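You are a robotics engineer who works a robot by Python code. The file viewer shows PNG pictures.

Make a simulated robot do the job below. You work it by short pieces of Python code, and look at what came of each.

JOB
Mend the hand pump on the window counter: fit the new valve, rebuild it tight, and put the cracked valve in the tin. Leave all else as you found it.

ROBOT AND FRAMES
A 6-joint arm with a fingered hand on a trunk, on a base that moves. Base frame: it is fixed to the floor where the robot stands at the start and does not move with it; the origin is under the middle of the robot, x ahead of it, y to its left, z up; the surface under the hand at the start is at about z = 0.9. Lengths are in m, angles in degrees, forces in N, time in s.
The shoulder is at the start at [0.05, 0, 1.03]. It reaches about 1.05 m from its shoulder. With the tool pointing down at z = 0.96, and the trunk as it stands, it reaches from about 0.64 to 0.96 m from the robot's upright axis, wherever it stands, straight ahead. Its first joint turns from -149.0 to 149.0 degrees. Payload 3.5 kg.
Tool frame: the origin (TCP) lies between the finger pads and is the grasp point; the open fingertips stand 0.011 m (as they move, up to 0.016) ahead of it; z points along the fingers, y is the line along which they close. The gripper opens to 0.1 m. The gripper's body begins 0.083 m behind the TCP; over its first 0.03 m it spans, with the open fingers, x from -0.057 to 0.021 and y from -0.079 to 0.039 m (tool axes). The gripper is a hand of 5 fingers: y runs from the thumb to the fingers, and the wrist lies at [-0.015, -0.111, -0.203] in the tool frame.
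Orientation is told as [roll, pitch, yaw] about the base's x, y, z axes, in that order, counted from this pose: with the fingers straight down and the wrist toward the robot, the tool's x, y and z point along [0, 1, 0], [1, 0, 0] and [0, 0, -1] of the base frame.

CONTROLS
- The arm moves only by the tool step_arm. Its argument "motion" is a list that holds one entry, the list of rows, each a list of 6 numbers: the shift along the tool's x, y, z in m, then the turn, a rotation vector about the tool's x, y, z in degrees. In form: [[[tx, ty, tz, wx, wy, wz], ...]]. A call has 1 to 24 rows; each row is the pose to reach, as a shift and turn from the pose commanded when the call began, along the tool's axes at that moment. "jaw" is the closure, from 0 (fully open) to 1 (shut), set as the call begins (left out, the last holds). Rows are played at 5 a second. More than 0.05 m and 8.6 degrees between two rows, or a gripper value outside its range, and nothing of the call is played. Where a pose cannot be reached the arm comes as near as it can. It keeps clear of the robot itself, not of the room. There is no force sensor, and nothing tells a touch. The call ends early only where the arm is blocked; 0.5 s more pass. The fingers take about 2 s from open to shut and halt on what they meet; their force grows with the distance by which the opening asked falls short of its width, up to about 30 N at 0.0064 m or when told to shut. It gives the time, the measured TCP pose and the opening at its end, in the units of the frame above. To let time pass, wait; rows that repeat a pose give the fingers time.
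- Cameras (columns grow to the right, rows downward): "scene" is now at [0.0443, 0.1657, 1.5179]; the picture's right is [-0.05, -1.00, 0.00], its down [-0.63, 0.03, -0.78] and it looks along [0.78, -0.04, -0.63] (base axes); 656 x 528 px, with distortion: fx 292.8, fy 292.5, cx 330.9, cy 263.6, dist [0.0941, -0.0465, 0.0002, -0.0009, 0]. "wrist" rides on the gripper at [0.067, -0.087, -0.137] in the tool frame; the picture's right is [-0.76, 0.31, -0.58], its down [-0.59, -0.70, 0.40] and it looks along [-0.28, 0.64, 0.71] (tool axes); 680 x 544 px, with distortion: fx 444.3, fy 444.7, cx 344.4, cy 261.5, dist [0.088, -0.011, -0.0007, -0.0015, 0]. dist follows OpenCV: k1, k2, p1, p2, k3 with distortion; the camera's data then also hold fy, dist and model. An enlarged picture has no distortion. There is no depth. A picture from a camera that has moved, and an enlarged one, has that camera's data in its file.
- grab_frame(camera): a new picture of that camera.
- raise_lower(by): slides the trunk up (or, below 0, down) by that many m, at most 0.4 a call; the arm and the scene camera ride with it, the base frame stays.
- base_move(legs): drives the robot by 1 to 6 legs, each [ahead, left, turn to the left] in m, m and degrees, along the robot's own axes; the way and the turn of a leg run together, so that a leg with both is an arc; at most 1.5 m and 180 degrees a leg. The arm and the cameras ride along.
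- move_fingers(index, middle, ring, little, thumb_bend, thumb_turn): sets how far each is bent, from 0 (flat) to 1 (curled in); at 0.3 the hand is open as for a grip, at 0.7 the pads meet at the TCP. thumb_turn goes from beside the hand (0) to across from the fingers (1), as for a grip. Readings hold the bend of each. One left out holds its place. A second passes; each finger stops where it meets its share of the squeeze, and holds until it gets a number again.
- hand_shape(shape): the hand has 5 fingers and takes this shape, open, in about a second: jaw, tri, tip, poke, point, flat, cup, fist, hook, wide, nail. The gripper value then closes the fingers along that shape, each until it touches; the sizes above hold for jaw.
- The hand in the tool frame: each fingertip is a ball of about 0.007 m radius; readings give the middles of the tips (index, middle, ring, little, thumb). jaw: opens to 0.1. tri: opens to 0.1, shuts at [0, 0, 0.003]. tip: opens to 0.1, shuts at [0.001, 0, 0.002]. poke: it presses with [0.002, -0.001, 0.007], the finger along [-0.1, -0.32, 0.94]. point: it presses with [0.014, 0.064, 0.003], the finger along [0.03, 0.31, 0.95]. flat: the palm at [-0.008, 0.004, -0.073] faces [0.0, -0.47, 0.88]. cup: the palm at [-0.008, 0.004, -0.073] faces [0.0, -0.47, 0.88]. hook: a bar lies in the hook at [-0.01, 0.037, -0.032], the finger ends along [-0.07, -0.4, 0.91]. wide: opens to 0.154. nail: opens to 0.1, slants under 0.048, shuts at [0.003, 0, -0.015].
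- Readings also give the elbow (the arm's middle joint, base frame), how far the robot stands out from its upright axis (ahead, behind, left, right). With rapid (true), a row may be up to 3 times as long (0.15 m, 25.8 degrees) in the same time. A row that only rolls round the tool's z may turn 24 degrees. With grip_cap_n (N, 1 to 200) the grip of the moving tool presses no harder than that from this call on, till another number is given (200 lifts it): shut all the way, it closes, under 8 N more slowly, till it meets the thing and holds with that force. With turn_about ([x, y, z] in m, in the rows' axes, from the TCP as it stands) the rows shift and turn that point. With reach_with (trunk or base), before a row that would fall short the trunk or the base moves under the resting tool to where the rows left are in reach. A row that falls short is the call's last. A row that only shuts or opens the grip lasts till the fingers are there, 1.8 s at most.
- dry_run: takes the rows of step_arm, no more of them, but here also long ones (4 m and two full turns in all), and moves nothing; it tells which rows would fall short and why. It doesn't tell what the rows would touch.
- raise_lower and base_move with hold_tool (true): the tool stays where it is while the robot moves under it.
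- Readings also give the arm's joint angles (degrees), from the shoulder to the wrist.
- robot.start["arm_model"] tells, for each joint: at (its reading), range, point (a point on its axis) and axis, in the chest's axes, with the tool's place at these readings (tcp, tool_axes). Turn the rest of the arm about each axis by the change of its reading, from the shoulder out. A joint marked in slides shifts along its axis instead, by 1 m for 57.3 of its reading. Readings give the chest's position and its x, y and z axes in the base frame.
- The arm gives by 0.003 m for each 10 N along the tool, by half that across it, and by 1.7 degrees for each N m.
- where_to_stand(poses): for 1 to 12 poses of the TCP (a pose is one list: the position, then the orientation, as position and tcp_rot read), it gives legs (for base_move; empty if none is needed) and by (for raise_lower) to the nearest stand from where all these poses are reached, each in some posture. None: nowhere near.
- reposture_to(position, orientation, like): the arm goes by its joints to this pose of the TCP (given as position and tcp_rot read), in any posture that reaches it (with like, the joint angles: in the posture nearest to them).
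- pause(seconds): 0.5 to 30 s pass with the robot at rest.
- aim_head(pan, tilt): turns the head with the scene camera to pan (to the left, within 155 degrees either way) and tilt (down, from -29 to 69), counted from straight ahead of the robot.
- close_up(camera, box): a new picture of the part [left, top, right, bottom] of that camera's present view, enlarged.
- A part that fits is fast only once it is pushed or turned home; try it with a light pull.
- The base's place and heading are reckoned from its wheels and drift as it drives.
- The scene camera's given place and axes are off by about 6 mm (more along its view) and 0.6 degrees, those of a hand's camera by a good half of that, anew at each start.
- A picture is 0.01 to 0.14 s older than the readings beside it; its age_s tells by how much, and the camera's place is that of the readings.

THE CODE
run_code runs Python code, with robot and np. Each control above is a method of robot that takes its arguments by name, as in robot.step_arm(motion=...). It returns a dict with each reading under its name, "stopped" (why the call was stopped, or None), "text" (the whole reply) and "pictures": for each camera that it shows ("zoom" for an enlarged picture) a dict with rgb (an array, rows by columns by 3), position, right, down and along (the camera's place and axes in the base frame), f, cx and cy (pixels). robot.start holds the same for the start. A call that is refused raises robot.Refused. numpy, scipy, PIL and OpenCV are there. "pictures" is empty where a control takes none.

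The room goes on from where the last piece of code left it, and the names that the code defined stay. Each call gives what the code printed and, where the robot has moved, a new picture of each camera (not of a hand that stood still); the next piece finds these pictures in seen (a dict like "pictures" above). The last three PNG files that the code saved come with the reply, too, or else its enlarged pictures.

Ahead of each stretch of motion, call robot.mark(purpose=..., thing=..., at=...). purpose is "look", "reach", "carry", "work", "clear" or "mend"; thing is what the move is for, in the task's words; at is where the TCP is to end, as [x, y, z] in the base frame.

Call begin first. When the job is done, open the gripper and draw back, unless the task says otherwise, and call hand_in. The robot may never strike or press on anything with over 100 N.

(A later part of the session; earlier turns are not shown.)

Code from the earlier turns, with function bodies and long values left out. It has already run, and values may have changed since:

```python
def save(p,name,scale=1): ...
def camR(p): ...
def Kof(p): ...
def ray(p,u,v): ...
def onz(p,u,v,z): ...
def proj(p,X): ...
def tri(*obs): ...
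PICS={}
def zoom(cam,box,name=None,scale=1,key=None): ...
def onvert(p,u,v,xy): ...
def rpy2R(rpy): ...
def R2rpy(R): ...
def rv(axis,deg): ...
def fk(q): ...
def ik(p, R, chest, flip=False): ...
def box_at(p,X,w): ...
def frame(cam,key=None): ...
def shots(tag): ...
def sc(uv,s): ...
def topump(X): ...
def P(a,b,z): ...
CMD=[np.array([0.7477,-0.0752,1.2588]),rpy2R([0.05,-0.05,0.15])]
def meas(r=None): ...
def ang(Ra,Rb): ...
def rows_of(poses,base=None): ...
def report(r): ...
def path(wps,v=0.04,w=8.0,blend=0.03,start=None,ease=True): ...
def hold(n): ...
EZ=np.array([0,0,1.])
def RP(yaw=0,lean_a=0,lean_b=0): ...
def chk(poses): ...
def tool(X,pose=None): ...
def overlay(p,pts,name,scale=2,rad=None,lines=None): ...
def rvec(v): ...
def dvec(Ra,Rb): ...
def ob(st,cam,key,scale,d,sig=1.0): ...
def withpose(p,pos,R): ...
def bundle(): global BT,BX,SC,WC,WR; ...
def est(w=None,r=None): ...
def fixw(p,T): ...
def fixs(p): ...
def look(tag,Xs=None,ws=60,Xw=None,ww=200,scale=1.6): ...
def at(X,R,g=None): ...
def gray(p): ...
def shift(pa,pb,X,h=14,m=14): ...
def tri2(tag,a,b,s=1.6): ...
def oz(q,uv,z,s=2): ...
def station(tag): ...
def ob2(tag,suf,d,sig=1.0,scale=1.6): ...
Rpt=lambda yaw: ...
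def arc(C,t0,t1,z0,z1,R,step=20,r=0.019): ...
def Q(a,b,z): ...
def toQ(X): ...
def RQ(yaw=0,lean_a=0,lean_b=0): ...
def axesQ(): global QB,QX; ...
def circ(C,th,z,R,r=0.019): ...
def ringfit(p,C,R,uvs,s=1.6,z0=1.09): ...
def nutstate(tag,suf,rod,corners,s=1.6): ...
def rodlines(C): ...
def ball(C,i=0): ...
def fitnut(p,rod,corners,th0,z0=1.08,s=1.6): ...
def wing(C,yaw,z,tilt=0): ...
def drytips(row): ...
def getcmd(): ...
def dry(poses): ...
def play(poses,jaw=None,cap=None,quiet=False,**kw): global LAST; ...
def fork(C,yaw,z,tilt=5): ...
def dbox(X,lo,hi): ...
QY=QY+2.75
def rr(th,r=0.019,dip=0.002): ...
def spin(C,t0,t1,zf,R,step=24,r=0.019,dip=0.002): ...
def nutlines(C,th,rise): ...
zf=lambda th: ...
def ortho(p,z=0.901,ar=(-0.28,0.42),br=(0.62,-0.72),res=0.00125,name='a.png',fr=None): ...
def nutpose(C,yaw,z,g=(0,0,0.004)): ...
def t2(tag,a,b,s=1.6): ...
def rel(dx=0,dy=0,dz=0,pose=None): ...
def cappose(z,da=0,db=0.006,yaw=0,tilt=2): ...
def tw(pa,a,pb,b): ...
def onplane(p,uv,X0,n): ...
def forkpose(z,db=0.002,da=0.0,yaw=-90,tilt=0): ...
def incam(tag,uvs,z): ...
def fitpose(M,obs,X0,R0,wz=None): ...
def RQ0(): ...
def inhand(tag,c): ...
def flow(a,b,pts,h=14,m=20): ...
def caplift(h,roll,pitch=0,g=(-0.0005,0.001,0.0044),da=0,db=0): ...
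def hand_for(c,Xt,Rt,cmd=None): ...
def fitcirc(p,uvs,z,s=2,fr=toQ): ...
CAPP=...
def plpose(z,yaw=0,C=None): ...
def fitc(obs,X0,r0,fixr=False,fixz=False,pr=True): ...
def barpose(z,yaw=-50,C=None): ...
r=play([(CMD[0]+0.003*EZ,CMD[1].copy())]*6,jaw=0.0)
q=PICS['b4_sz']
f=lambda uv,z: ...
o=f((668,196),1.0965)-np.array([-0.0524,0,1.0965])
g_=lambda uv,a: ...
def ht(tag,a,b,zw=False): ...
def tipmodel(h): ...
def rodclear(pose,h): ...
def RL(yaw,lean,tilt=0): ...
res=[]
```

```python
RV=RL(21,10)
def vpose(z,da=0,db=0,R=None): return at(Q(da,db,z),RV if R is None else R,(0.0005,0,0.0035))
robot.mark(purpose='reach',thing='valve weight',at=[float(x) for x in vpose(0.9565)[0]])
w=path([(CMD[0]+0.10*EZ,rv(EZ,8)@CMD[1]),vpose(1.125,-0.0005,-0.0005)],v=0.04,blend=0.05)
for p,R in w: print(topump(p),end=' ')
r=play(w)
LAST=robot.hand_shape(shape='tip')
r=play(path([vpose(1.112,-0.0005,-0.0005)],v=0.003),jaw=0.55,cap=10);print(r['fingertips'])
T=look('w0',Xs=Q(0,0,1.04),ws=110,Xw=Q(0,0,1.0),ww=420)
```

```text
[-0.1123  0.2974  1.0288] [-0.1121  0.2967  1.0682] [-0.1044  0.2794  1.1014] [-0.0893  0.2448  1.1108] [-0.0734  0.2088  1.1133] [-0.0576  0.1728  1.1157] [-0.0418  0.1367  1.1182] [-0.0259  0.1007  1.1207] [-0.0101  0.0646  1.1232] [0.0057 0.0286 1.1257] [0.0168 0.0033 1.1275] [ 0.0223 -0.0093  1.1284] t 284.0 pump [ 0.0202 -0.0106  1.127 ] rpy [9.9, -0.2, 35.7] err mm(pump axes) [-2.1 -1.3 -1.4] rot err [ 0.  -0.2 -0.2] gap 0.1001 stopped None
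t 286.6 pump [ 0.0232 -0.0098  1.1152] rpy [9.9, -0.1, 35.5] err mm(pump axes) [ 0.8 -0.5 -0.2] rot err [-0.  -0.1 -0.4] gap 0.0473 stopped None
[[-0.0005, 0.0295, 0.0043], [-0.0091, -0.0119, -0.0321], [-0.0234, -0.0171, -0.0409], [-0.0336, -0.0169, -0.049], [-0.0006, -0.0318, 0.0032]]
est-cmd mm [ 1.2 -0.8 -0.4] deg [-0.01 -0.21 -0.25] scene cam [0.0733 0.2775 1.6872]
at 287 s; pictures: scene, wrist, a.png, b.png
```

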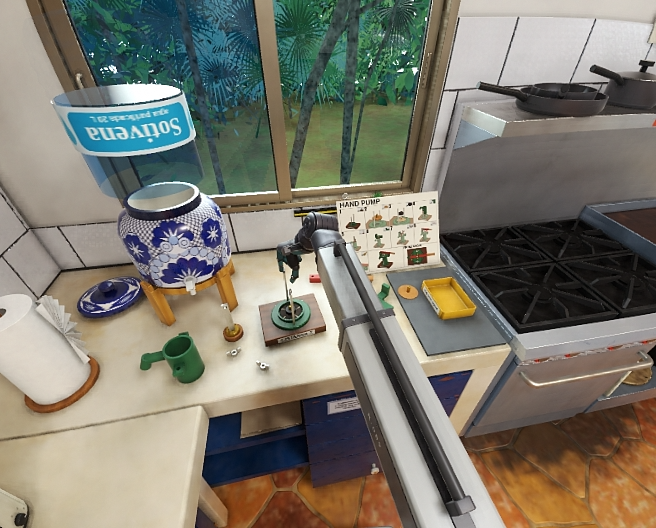

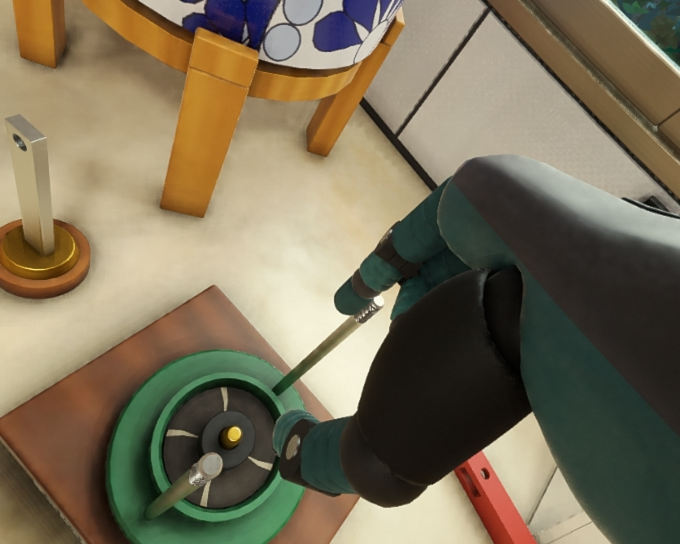

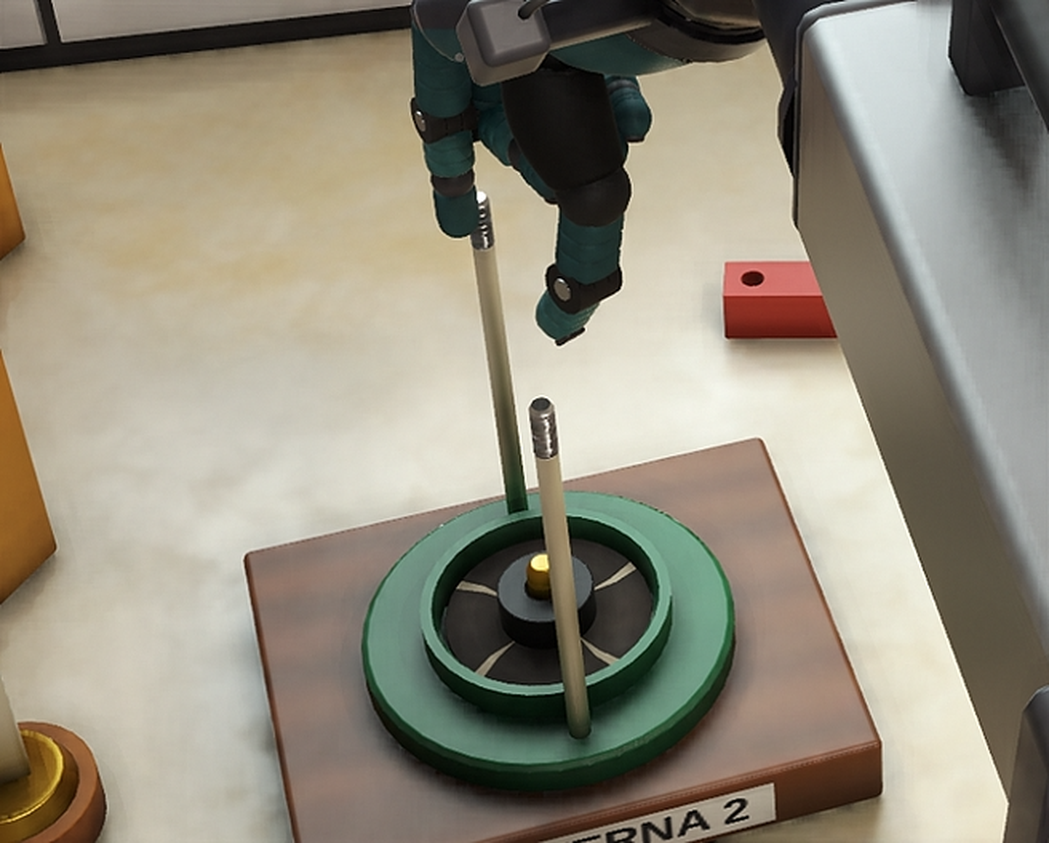

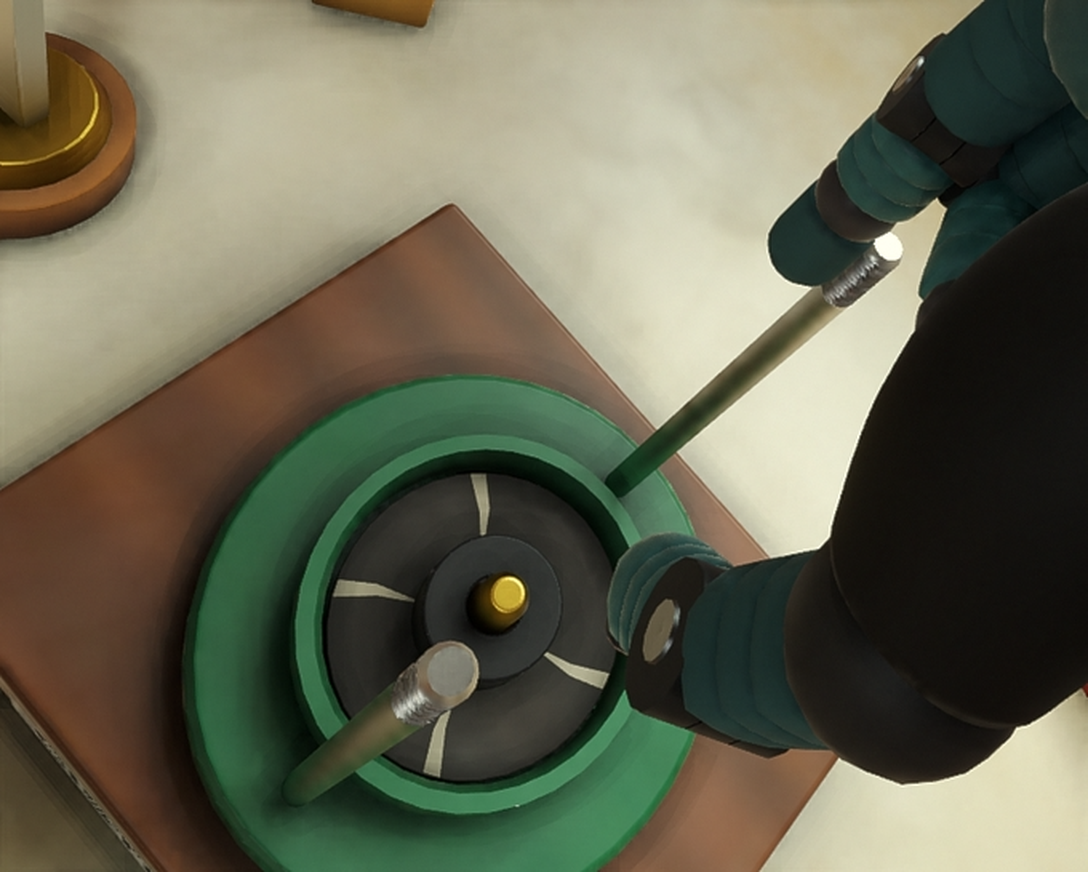

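```python
rn=t2('w0',(541,404),(452,671));rf=t2('w0',(482,197),(888,246));st=t2('w0',(539,561),(509,593))
S,W=PICS['w0_sz'],PICS['w0_wz']
Xw,rw=fitc([(S,1.6,[(498,592),(594,583),(540,624),(515,615),(520,556),(580,557)]),(W,1.6,[(424,605),(495,535),(562,605),(445,555),(540,552),(540,660),(495,679)])],Q(0,0,0.96),0.017)
Xv,rvv=fitc([(S,1.6,[(443,620),(458,582),(510,545),(590,540),(633,563),(652,595)]),(W,1.6,[(328,630),(480,474),(370,520),(570,505),(440,778),(540,762),(600,700)])],Q(0,0,0.946),0.0366)
Xs_,rs=fitc([(S,1.6,[(432,612),(660,588),(540,686),(470,668),(620,660),(530,517),(610,526),(470,545)]),(W,1.6,[(314,630),(485,449),(360,505),(580,480),(450,795),(550,772),(600,715)])],Q(0,0,0.953),0.04)
fitc([(W,1.6,[(468,603),(497,571),(497,633),(478,625),(520,622)])],Xw,0.007,False,True)
print('feet',t2('w0',(579,732),(296,790)),t2('w0',(518,505),(616,486)))
```

```text
Q [-0.051  -0.0005  1.0956] tool [ 0.0166 -0.0479  0.0224] [0.0003, 0.0003]
Q [ 0.0522 -0.0021  1.0966] tool [-0.0207  0.048   0.0152] [0.0003, 0.0003]
Q [ 0.0009 -0.0007  0.9727] tool [-0.0228  0.0001  0.1404] [0.0011, 0.0011]
Q [ 0.0004 -0.0014  0.9603] P [ 0.0229 -0.0091  0.9603] r 0.0170 res 1.02
Q [ 0.0004 -0.0013  0.9468] P [ 0.0228 -0.009   0.9468] r 0.0366 res 1.2
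Q [ 0.0001 -0.0007  0.9545] P [ 0.0224 -0.0085  0.9545] r 0.0399 res 1.33
Q [ 0.0016 -0.0018  0.9603] P [ 0.0241 -0.0093  0.9603] r 0.0072 res 0.1
Q [-0.052  -0.0001  0.9421] tool [-0.009  -0.0492  0.1737] [0.0007, 0.0007]
Q [ 0.0453 -0.0008  0.9569] tool [-0.0412  0.0416  0.1534] [0.0009, 0.0009]
feet [0.7013 0.363  0.9421] [0.7956 0.3872 0.9569]
at 287 s; pictures: none, as the robot has not moved
```

```python
r=play(path([vpose(0.978,0.0002,-0.0008)],v=0.022),jaw=0.60);print(r['fingertips'])
T=look('w1',Xs=Q(0,0,1.02),ws=110,Xw=Q(0,0,0.965),ww=300)
for i in (0,4): print(toQ(T[0]+T[1]@np.array(r['fingertips'][i])))
```

```text
t 288.6 pump [ 0.0226 -0.0087  0.9814] rpy [9.9, -0.1, 35.5] err mm(pump axes) [-0.5  0.8  0. ] rot err [-0.  -0.1 -0.4] gap 0.0408 stopped None
[[0.0007, 0.0273, 0.0045], [-0.0083, -0.0111, -0.0322], [-0.0234, -0.0171, -0.0409], [-0.0336, -0.0169, -0.049], [0.0002, -0.0278, 0.0031]]
est-cmd mm [-0.4  0.6 -0.2] deg [-0.04 -0.14 -0.25] scene cam [0.0733 0.2775 1.6872]
[0.0253 0.0099 0.9769]
[-0.0259 -0.0103  0.9781]
at 289 s; pictures: scene, wrist, a.png, b.png
```

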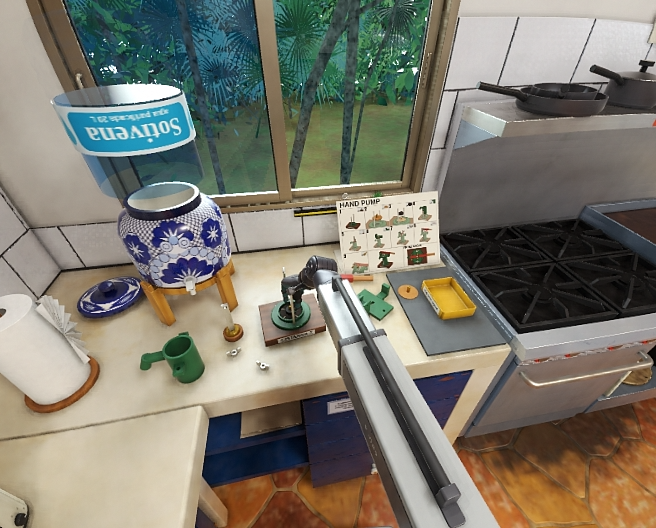

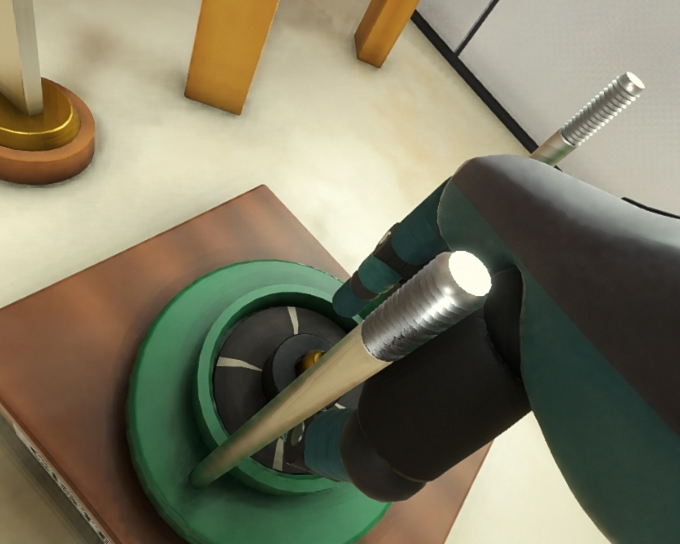

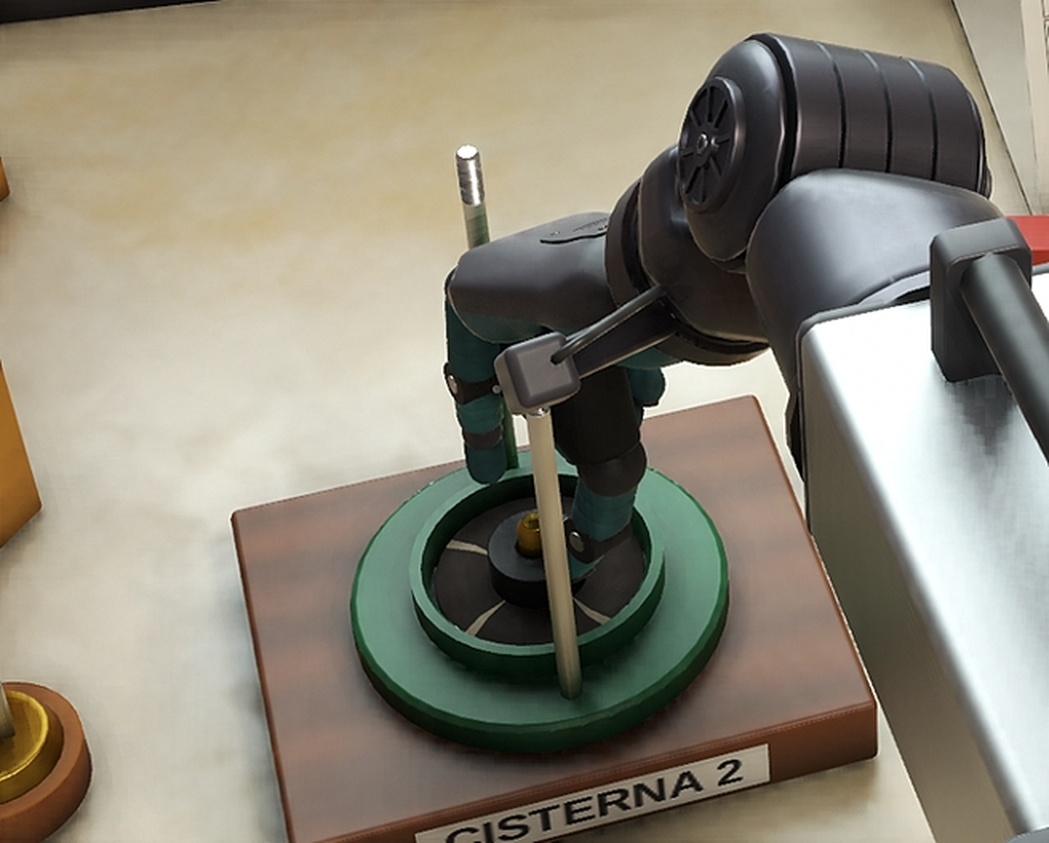

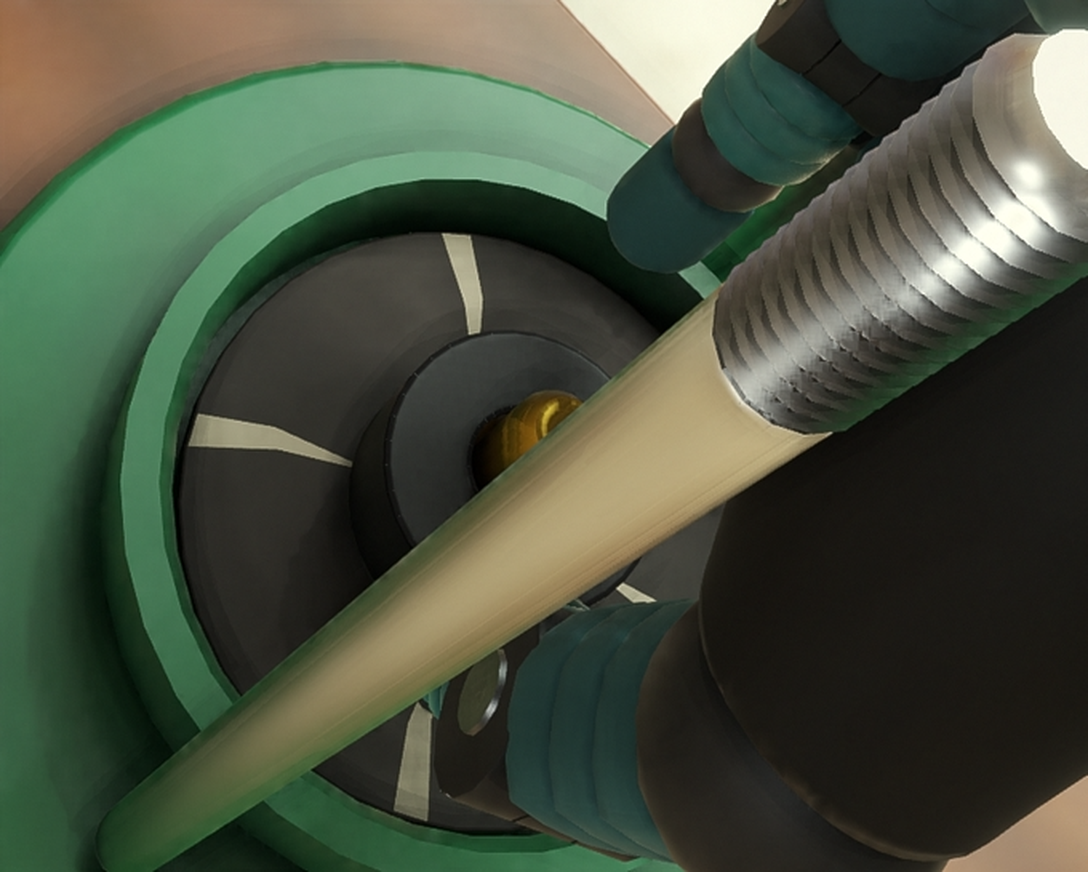

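```python
W=PICS['w1_wz']
X,_=fitc([(W,1.6,[(388,460),(500,331),(410,380),(445,348),(570,345),(605,372),(405,530),(625,577)])],Q(0,0,0.9603),0.017,True,True)
T=W['T'];d=T[1].T@(X-T[0]);print(d)
mid=T[0]+T[1]@np.array([0.0005,0,0.0035]);e=X-mid;print(toQ(X)-toQ(mid))
tgt=(CMD[0]+np.r_[0.7*e[:2],0.9560-mid[2]],CMD[1].copy())
r=play(path([tgt],v=0.008))
r=play(hold(6),jaw=1.0,cap=10);print(r['bend'],r['fingertips'])
WTG=(CMD[0].copy(),CMD[1].copy())
T=look('w2',Xs=Q(0,0,0.97),ws=60,Xw=Q(0,0,0.96),ww=300)
```

```text
Q [-0.0009 -0.0014  0.9603] P [ 0.0216 -0.0092  0.9603] r 0.0170 res 0.54
[-0.0033 -0.0012  0.0206]
[-0.0008 -0.0012 -0.0175]
t 290.2 pump [ 0.0239 -0.0118  0.9584] rpy [9.9, -0.1, 35.5] err mm(pump axes) [ 1.3 -1.4 -1.2] rot err [-0.  -0.1 -0.4] gap 0.0408 stopped None
t 292.7 pump [ 0.0239 -0.0119  0.9583] rpy [9.9, -0.1, 35.5] err mm(pump axes) [ 1.3 -1.5 -1.3] rot err [-0.  -0.1 -0.4] gap 0.0285 stopped None
[0.59, 1.0, 1.0, 1.0, 0.58, 1.0] [[0.0001, 0.0195, 0.0047], [-0.008, -0.0154, -0.0496], [-0.0227, -0.0206, -0.0534], [-0.0307, -0.0172, -0.0634], [0.0013, -0.0232, 0.0028]]
est-cmd mm [ 1.7 -1.9 -1.1] deg [-0.04 -0.17 -0.22] scene cam [0.0733 0.2775 1.6872]
at 293 s; pictures: scene, wrist, a.png, b.png
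```

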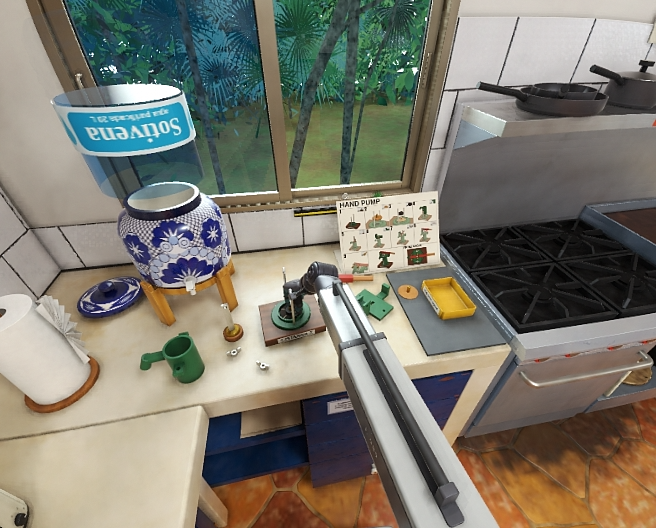

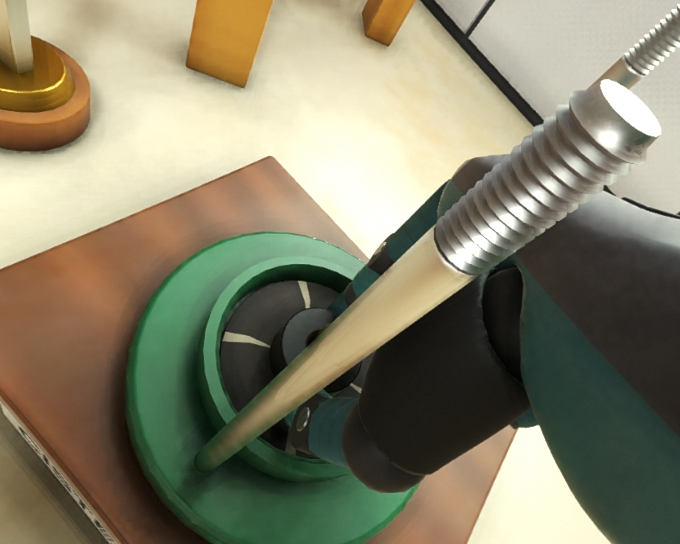

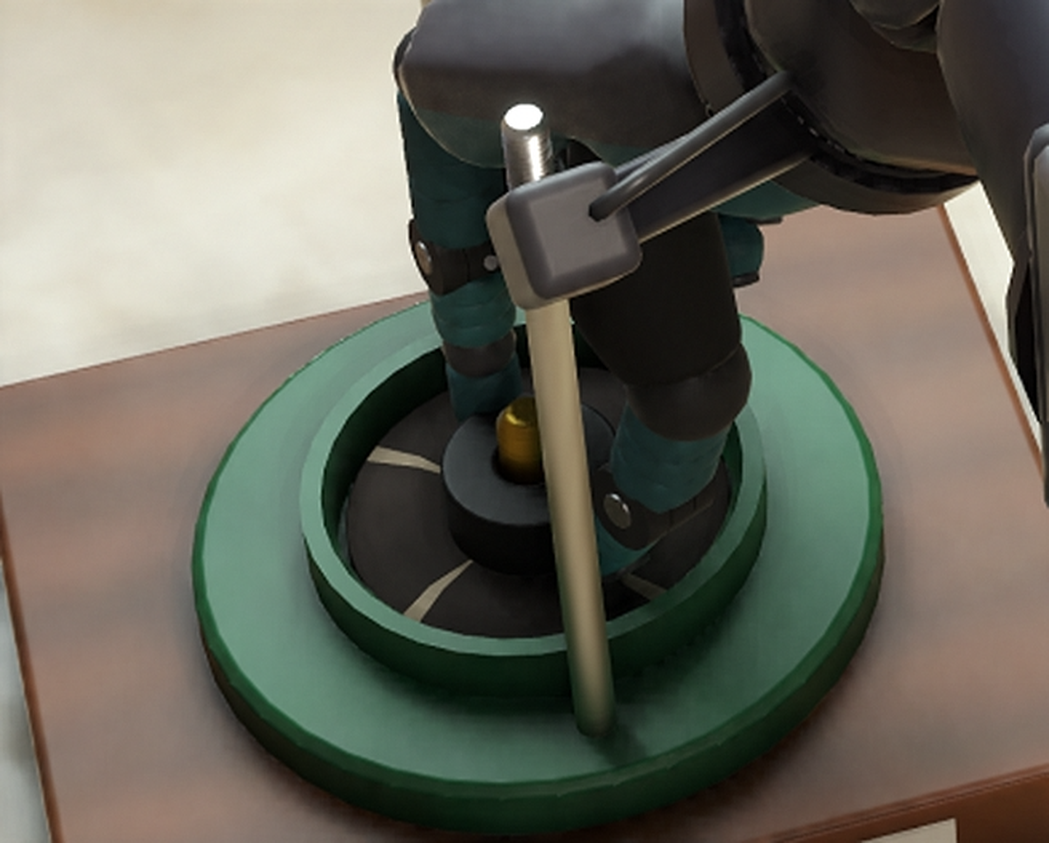

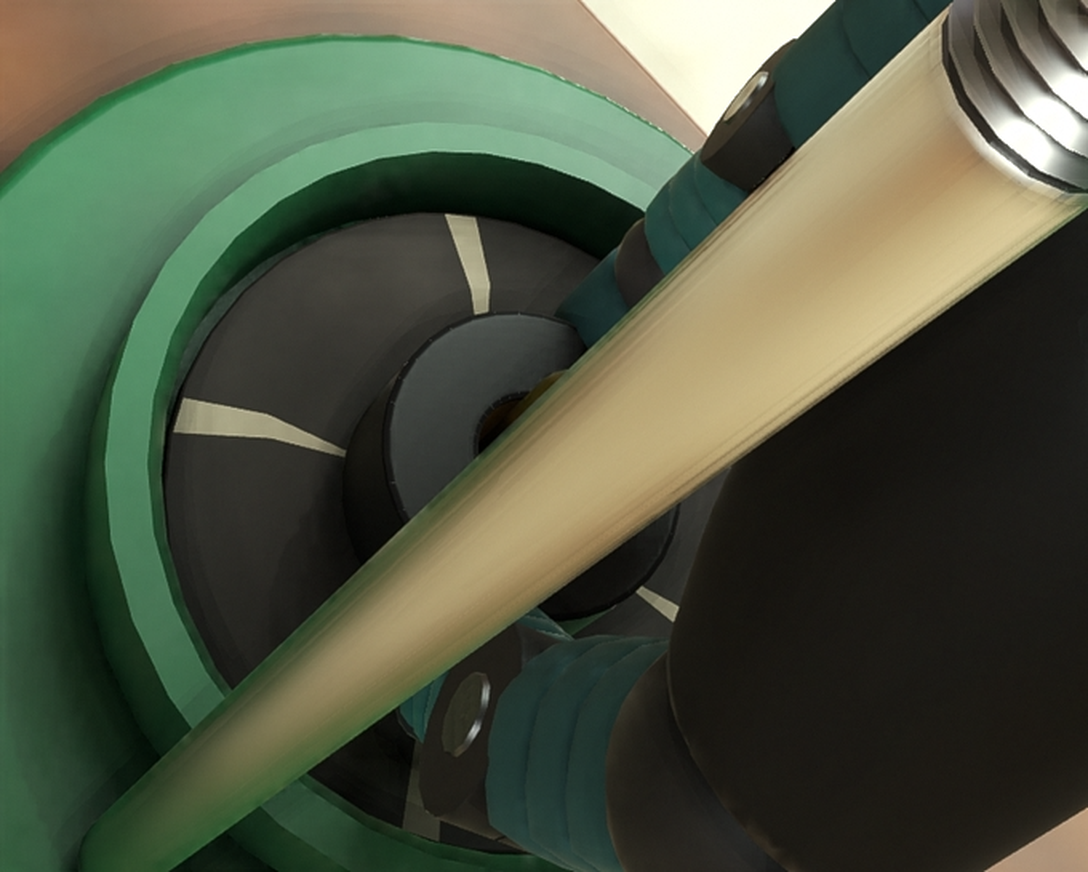

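```python
robot.mark(purpose='carry',thing='valve weight',at=[float(x) for x in P(0.085,-0.16,0.914)])
r=play([(CMD[0]+d*EZ-0.0008*QX*min(1,d/0.01)+0.0008*QB*min(1,d/0.01),CMD[1].copy()) for d in (0.003,0.008,0.016,0.028,0.042,0.052)]);print(r['fingertips'])
T=look('w3',Xs=Q(0,0,0.99),ws=60,Xw=Q(0,0,1.0),ww=300)
```

```text
t 294.2 pump [ 0.0215 -0.0093  1.0112] rpy [9.8, -0.1, 35.5] err mm(pump axes) [-0.2  0.4 -0.4] rot err [-0.1 -0.2 -0.4] gap 0.0284 stopped None
[[0.0001, 0.0195, 0.0047], [-0.008, -0.0154, -0.0496], [-0.0227, -0.0206, -0.0534], [-0.0307, -0.0172, -0.0634], [0.0013, -0.0232, 0.0028]]
est-cmd mm [ 0.4 -0.3 -1. ] deg [-0.11 -0.2  -0.21] scene cam [0.0733 0.2775 1.6872]
at 294 s; pictures: scene, wrist, a.png, b.png
```

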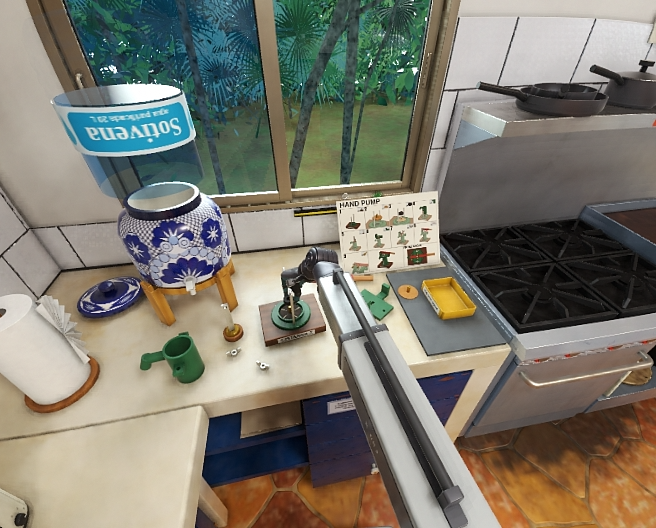

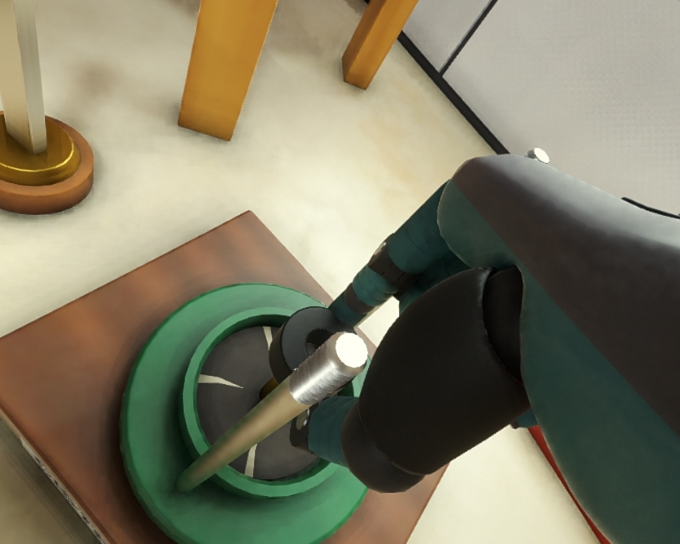

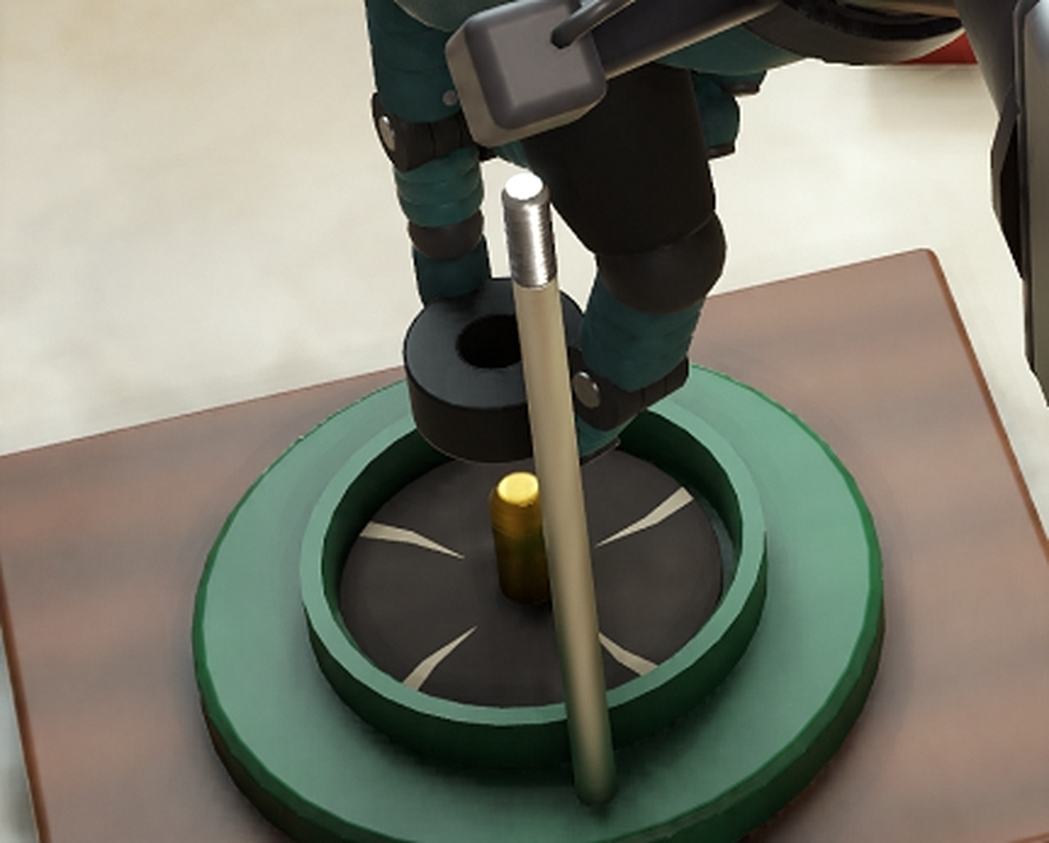

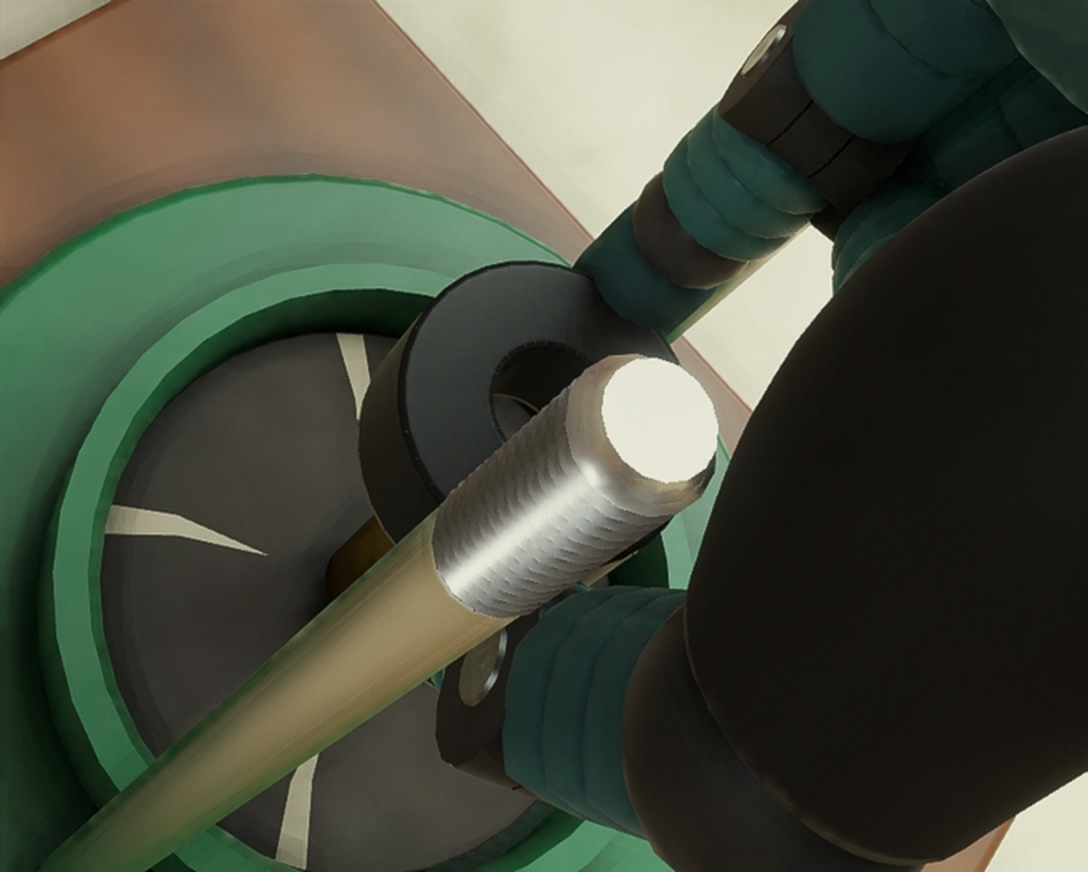

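```python
CAPX=np.r_[CAPP[0][:2],0.913];CAPR=rv(EZ,QY+27.8)
def boxclear(pose,h,X0,R0,boxes):
    N,X,Rr=tipmodel(h);L=np.array([R0.T@(tool(x,pose)-X0) for x in X]);best=(9,'')
    for lo,hi in boxes:
        d=np.linalg.norm(np.maximum(0,np.maximum(np.array(lo)-L,L-np.array(hi))),axis=1)-Rr;i=d.argmin()
        if d[i]<best[0]:best=(round(float(d[i]),4),str(N[i]))
    return best
CAPB=[((-.066,-.04,-.012),(.066,.04,0)),((-.0195,.04,-.012),(.0195,.076,.058)),((-.014,-.085,-.012),(.014,-.073,.036))]
RW=RL(5,10)
wp=lambda z:at(P(0.095,-0.155,z),RW,(0.0005,0,0.0035))
w=path([(CMD[0]-0.07*QB,CMD[1]),wp(1.0),wp(0.916)],v=0.026,blend=[0.03,0.04])
for ps in w: print(topump(ps[0]),rodclear(ps,0.022)[:2],boxclear(ps,0.03,CAPX,CAPR,CAPB))
print(dry(w))
```

```text
[ 0.0236 -0.0233  1.0116] [(0.0216, 'thenar'), (0.0105, 'idx')] (0.1757, 'lit')
[ 0.0271 -0.048   1.0116] [(0.0443, 'thenar'), (0.0266, 'idx')] (0.1546, 'lit')
[ 0.033  -0.0721  1.0112] [(0.0681, 'thenar'), (0.0474, 'idx')] (0.1351, 'lit')
[ 0.0445 -0.0941  1.0099] [(0.0804, 'cam'), (0.0691, 'idx')] (0.116, 'th')
[ 0.06   -0.1135  1.0079] [(0.0863, 'cam'), (0.0913, 'idx')] (0.1004, 'th')
[ 0.0757 -0.1326  1.0052] [(0.0945, 'cam'), (0.115, 'palm+')] (0.0874, 'th')
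[ 0.0894 -0.149   0.9933] [(0.0998, 'cam'), (0.135, 'cam')] (0.0743, 'th')
[ 0.095  -0.1558  0.9704] [(0.098, 'cam'), (0.13, 'cam')] (0.0642, 'th')
[ 0.0952 -0.1561  0.9455] [(0.0954, 'cam'), (0.1278, 'cam')] (0.0588, 'th')
[ 0.0952 -0.1561  0.9281] [(0.0954, 'cam'), (0.1278, 'cam')] (0.0552, 'th')
[ 0.0952 -0.1561  0.9194] [(0.0954, 'cam'), (0.1278, 'cam')] (0.0529, 'lit')
every row is in reach
at 294 s; pictures: scene, wrist
```

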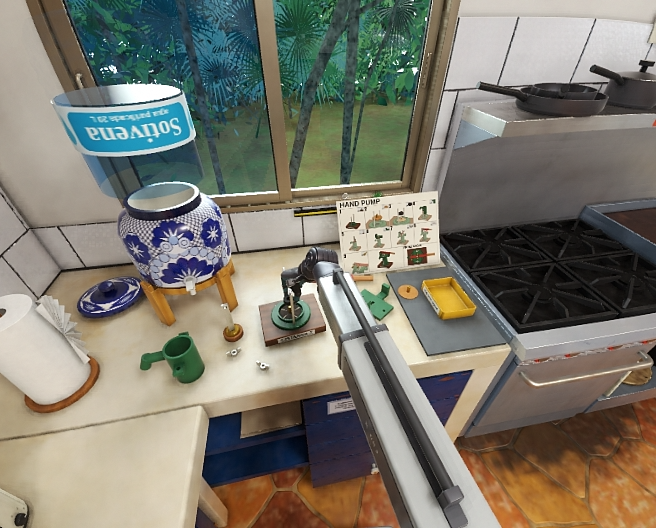

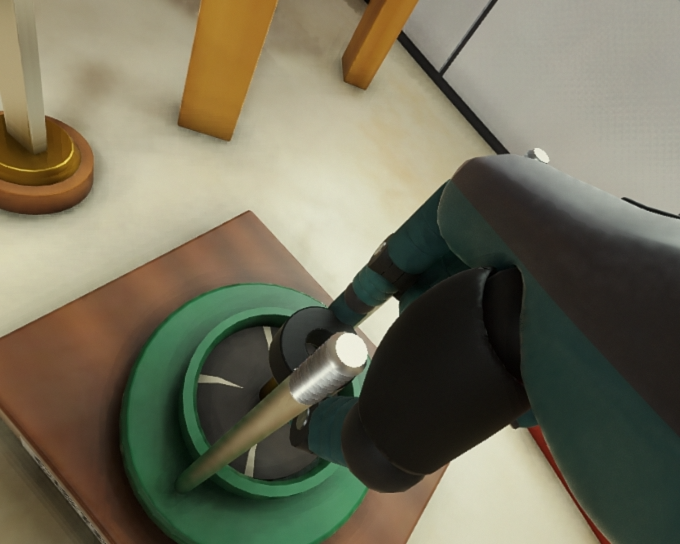

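```python
wp=lambda z:at(P(0.065,-0.158,z),RV,(0.0005,0,0.0035))
w=path([(CMD[0]-0.08*QB,CMD[1]),wp(0.995),wp(0.9165)],v=0.026,blend=[0.03,0.04])
print(min(boxclear(ps,0.03,CAPX,CAPR,CAPB) for ps in w),min(min(rodclear(ps,0.022)[:2]) for ps in w))
r=play(w)
T=look('w4',Xs=P(0.065,-0.158,0.915),ws=50,Xw=P(0.065,-0.158,0.915),ww=260);print(T[0][2])
```

```text
(0.031, 'th') (0.0102, 'idx')
t 297.4 pump [ 0.0661 -0.1571  0.9186] rpy [9.9, -0.1, 35.5] err mm(pump axes) [ 0.5  1.8 -1.3] rot err [-0.  -0.1 -0.4] gap 0.0284 stopped None
est-cmd mm [ 1.   1.4 -1.4] deg [-0.01 -0.19 -0.26] scene cam [0.0736 0.277  1.6872]
0.9184206133811711
at 297 s; pictures: scene, wrist, a.png, b.png
```

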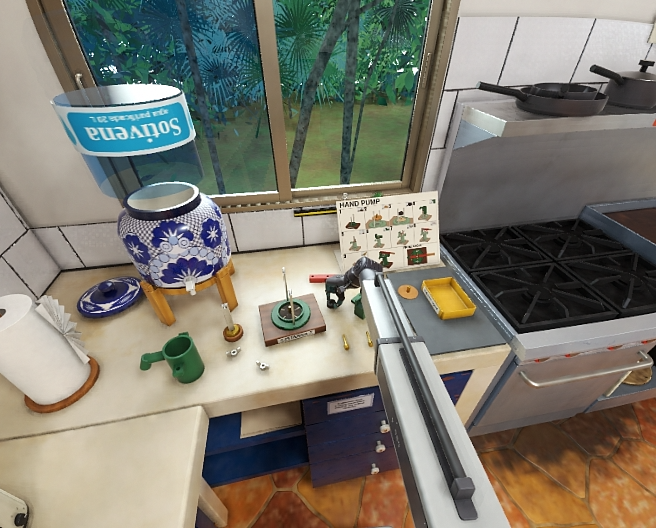

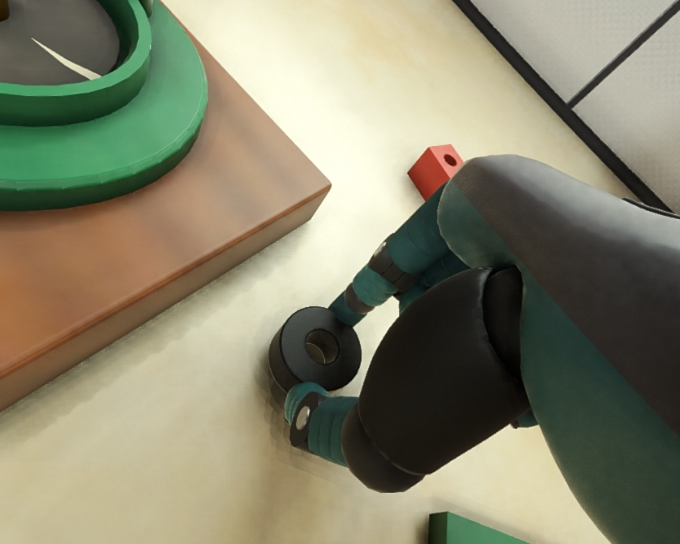

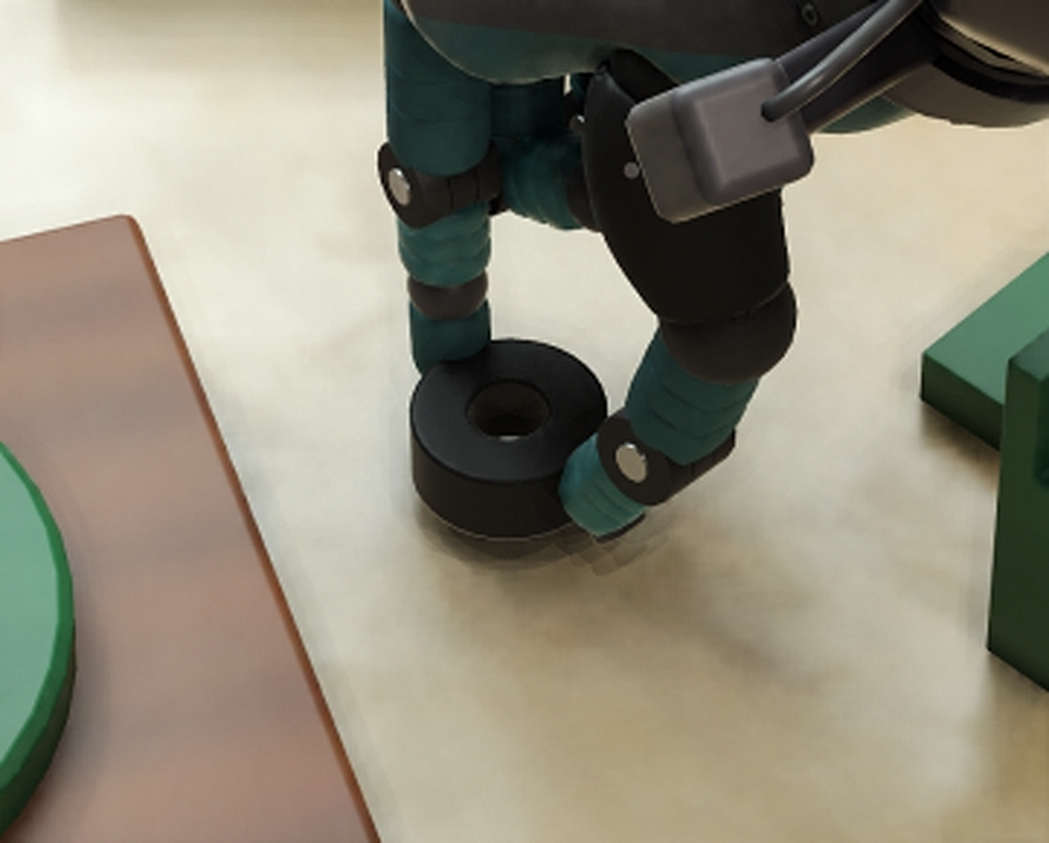

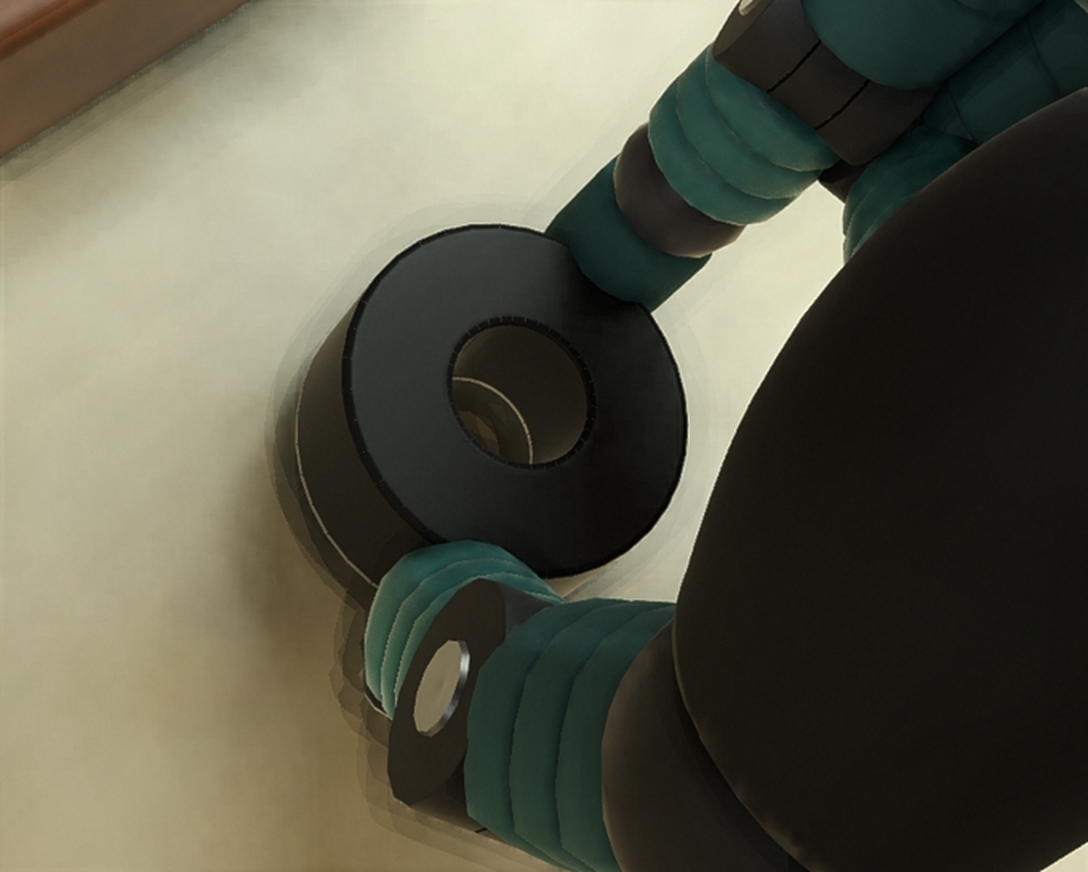

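```python
r=play([(CMD[0]-d*EZ,CMD[1].copy()) for d in (0.003,0.005)])
WTP=(CMD[0].copy(),CMD[1].copy())
robot.mark(purpose='clear',thing='valve weight',at=[float(x) for x in CMD[0]+0.05*EZ])
r=play(hold(3),jaw=0.60);print(r['fingertips'],r['finger_gap'])
assert r['finger_gap']>0.037
T=look('w5',Xs=P(0.065,-0.158,0.915),ws=50,Xw=P(0.065,-0.158,0.915),ww=260)
robot.mark(purpose='reach',thing='cracked valve',at=[float(x) for x in vpose(0.964)[0]])
w=path([(CMD[0]+0.075*EZ,RV),vpose(0.99,-0.001,-0.08),vpose(0.987,-0.001,-0.0003)],v=0.028,blend=[0.04,0.03])
print(min(boxclear(ps,0.03,CAPX,CAPR,CAPB) for ps in w),min(min(rodclear(ps,0.028)[:2]) for ps in w))
r=play(w);print(r['fingertips'])
T=look('v0',Xs=Q(0,0,0.97),ws=60,Xw=Q(0,0,0.97),ww=300)
```

```text
t 298.3 pump [ 0.0661 -0.1576  0.9137] rpy [9.9, -0.1, 35.5] err mm(pump axes) [ 0.6  1.3 -1.2] rot err [-0.  -0.1 -0.4] gap 0.0284 stopped None
t 300.2 pump [ 0.0656 -0.158   0.9138] rpy [9.9, -0.1, 35.5] err mm(pump axes) [ 0.   1.  -1.1] rot err [-0.  -0.1 -0.4] gap 0.0412 stopped None
[[0.0001, 0.0267, 0.0046], [-0.0075, -0.0133, -0.0361], [-0.0227, -0.0171, -0.0401], [-0.0334, -0.0154, -0.0498], [0.0, -0.0279, 0.0025]] 0.0412
est-cmd mm [ 0.5  0.4 -0.8] deg [-0.03 -0.22 -0.23] scene cam [0.0735 0.277  1.6872]
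(0.0322, 'th') (0.0076, 'idx')
t 302.8 pump [ 0.0206 -0.0082  0.9901] rpy [9.9, -0.1, 35.5] err mm(pump axes) [-1.2  1.  -0.3] rot err [-0.  -0.1 -0.4] gap 0.0412 stopped None
[[0.0001, 0.0267, 0.0046], [-0.0085, -0.0119, -0.0323], [-0.0227, -0.0171, -0.0401], [-0.0334, -0.0154, -0.0498], [0.0, -0.0279, 0.0025]]
est-cmd mm [-0.8  0.4 -0.5] deg [-0.03 -0.22 -0.23] scene cam [0.0733 0.2775 1.6872]
at 303 s; pictures: scene, wrist, a.png, b.png
```

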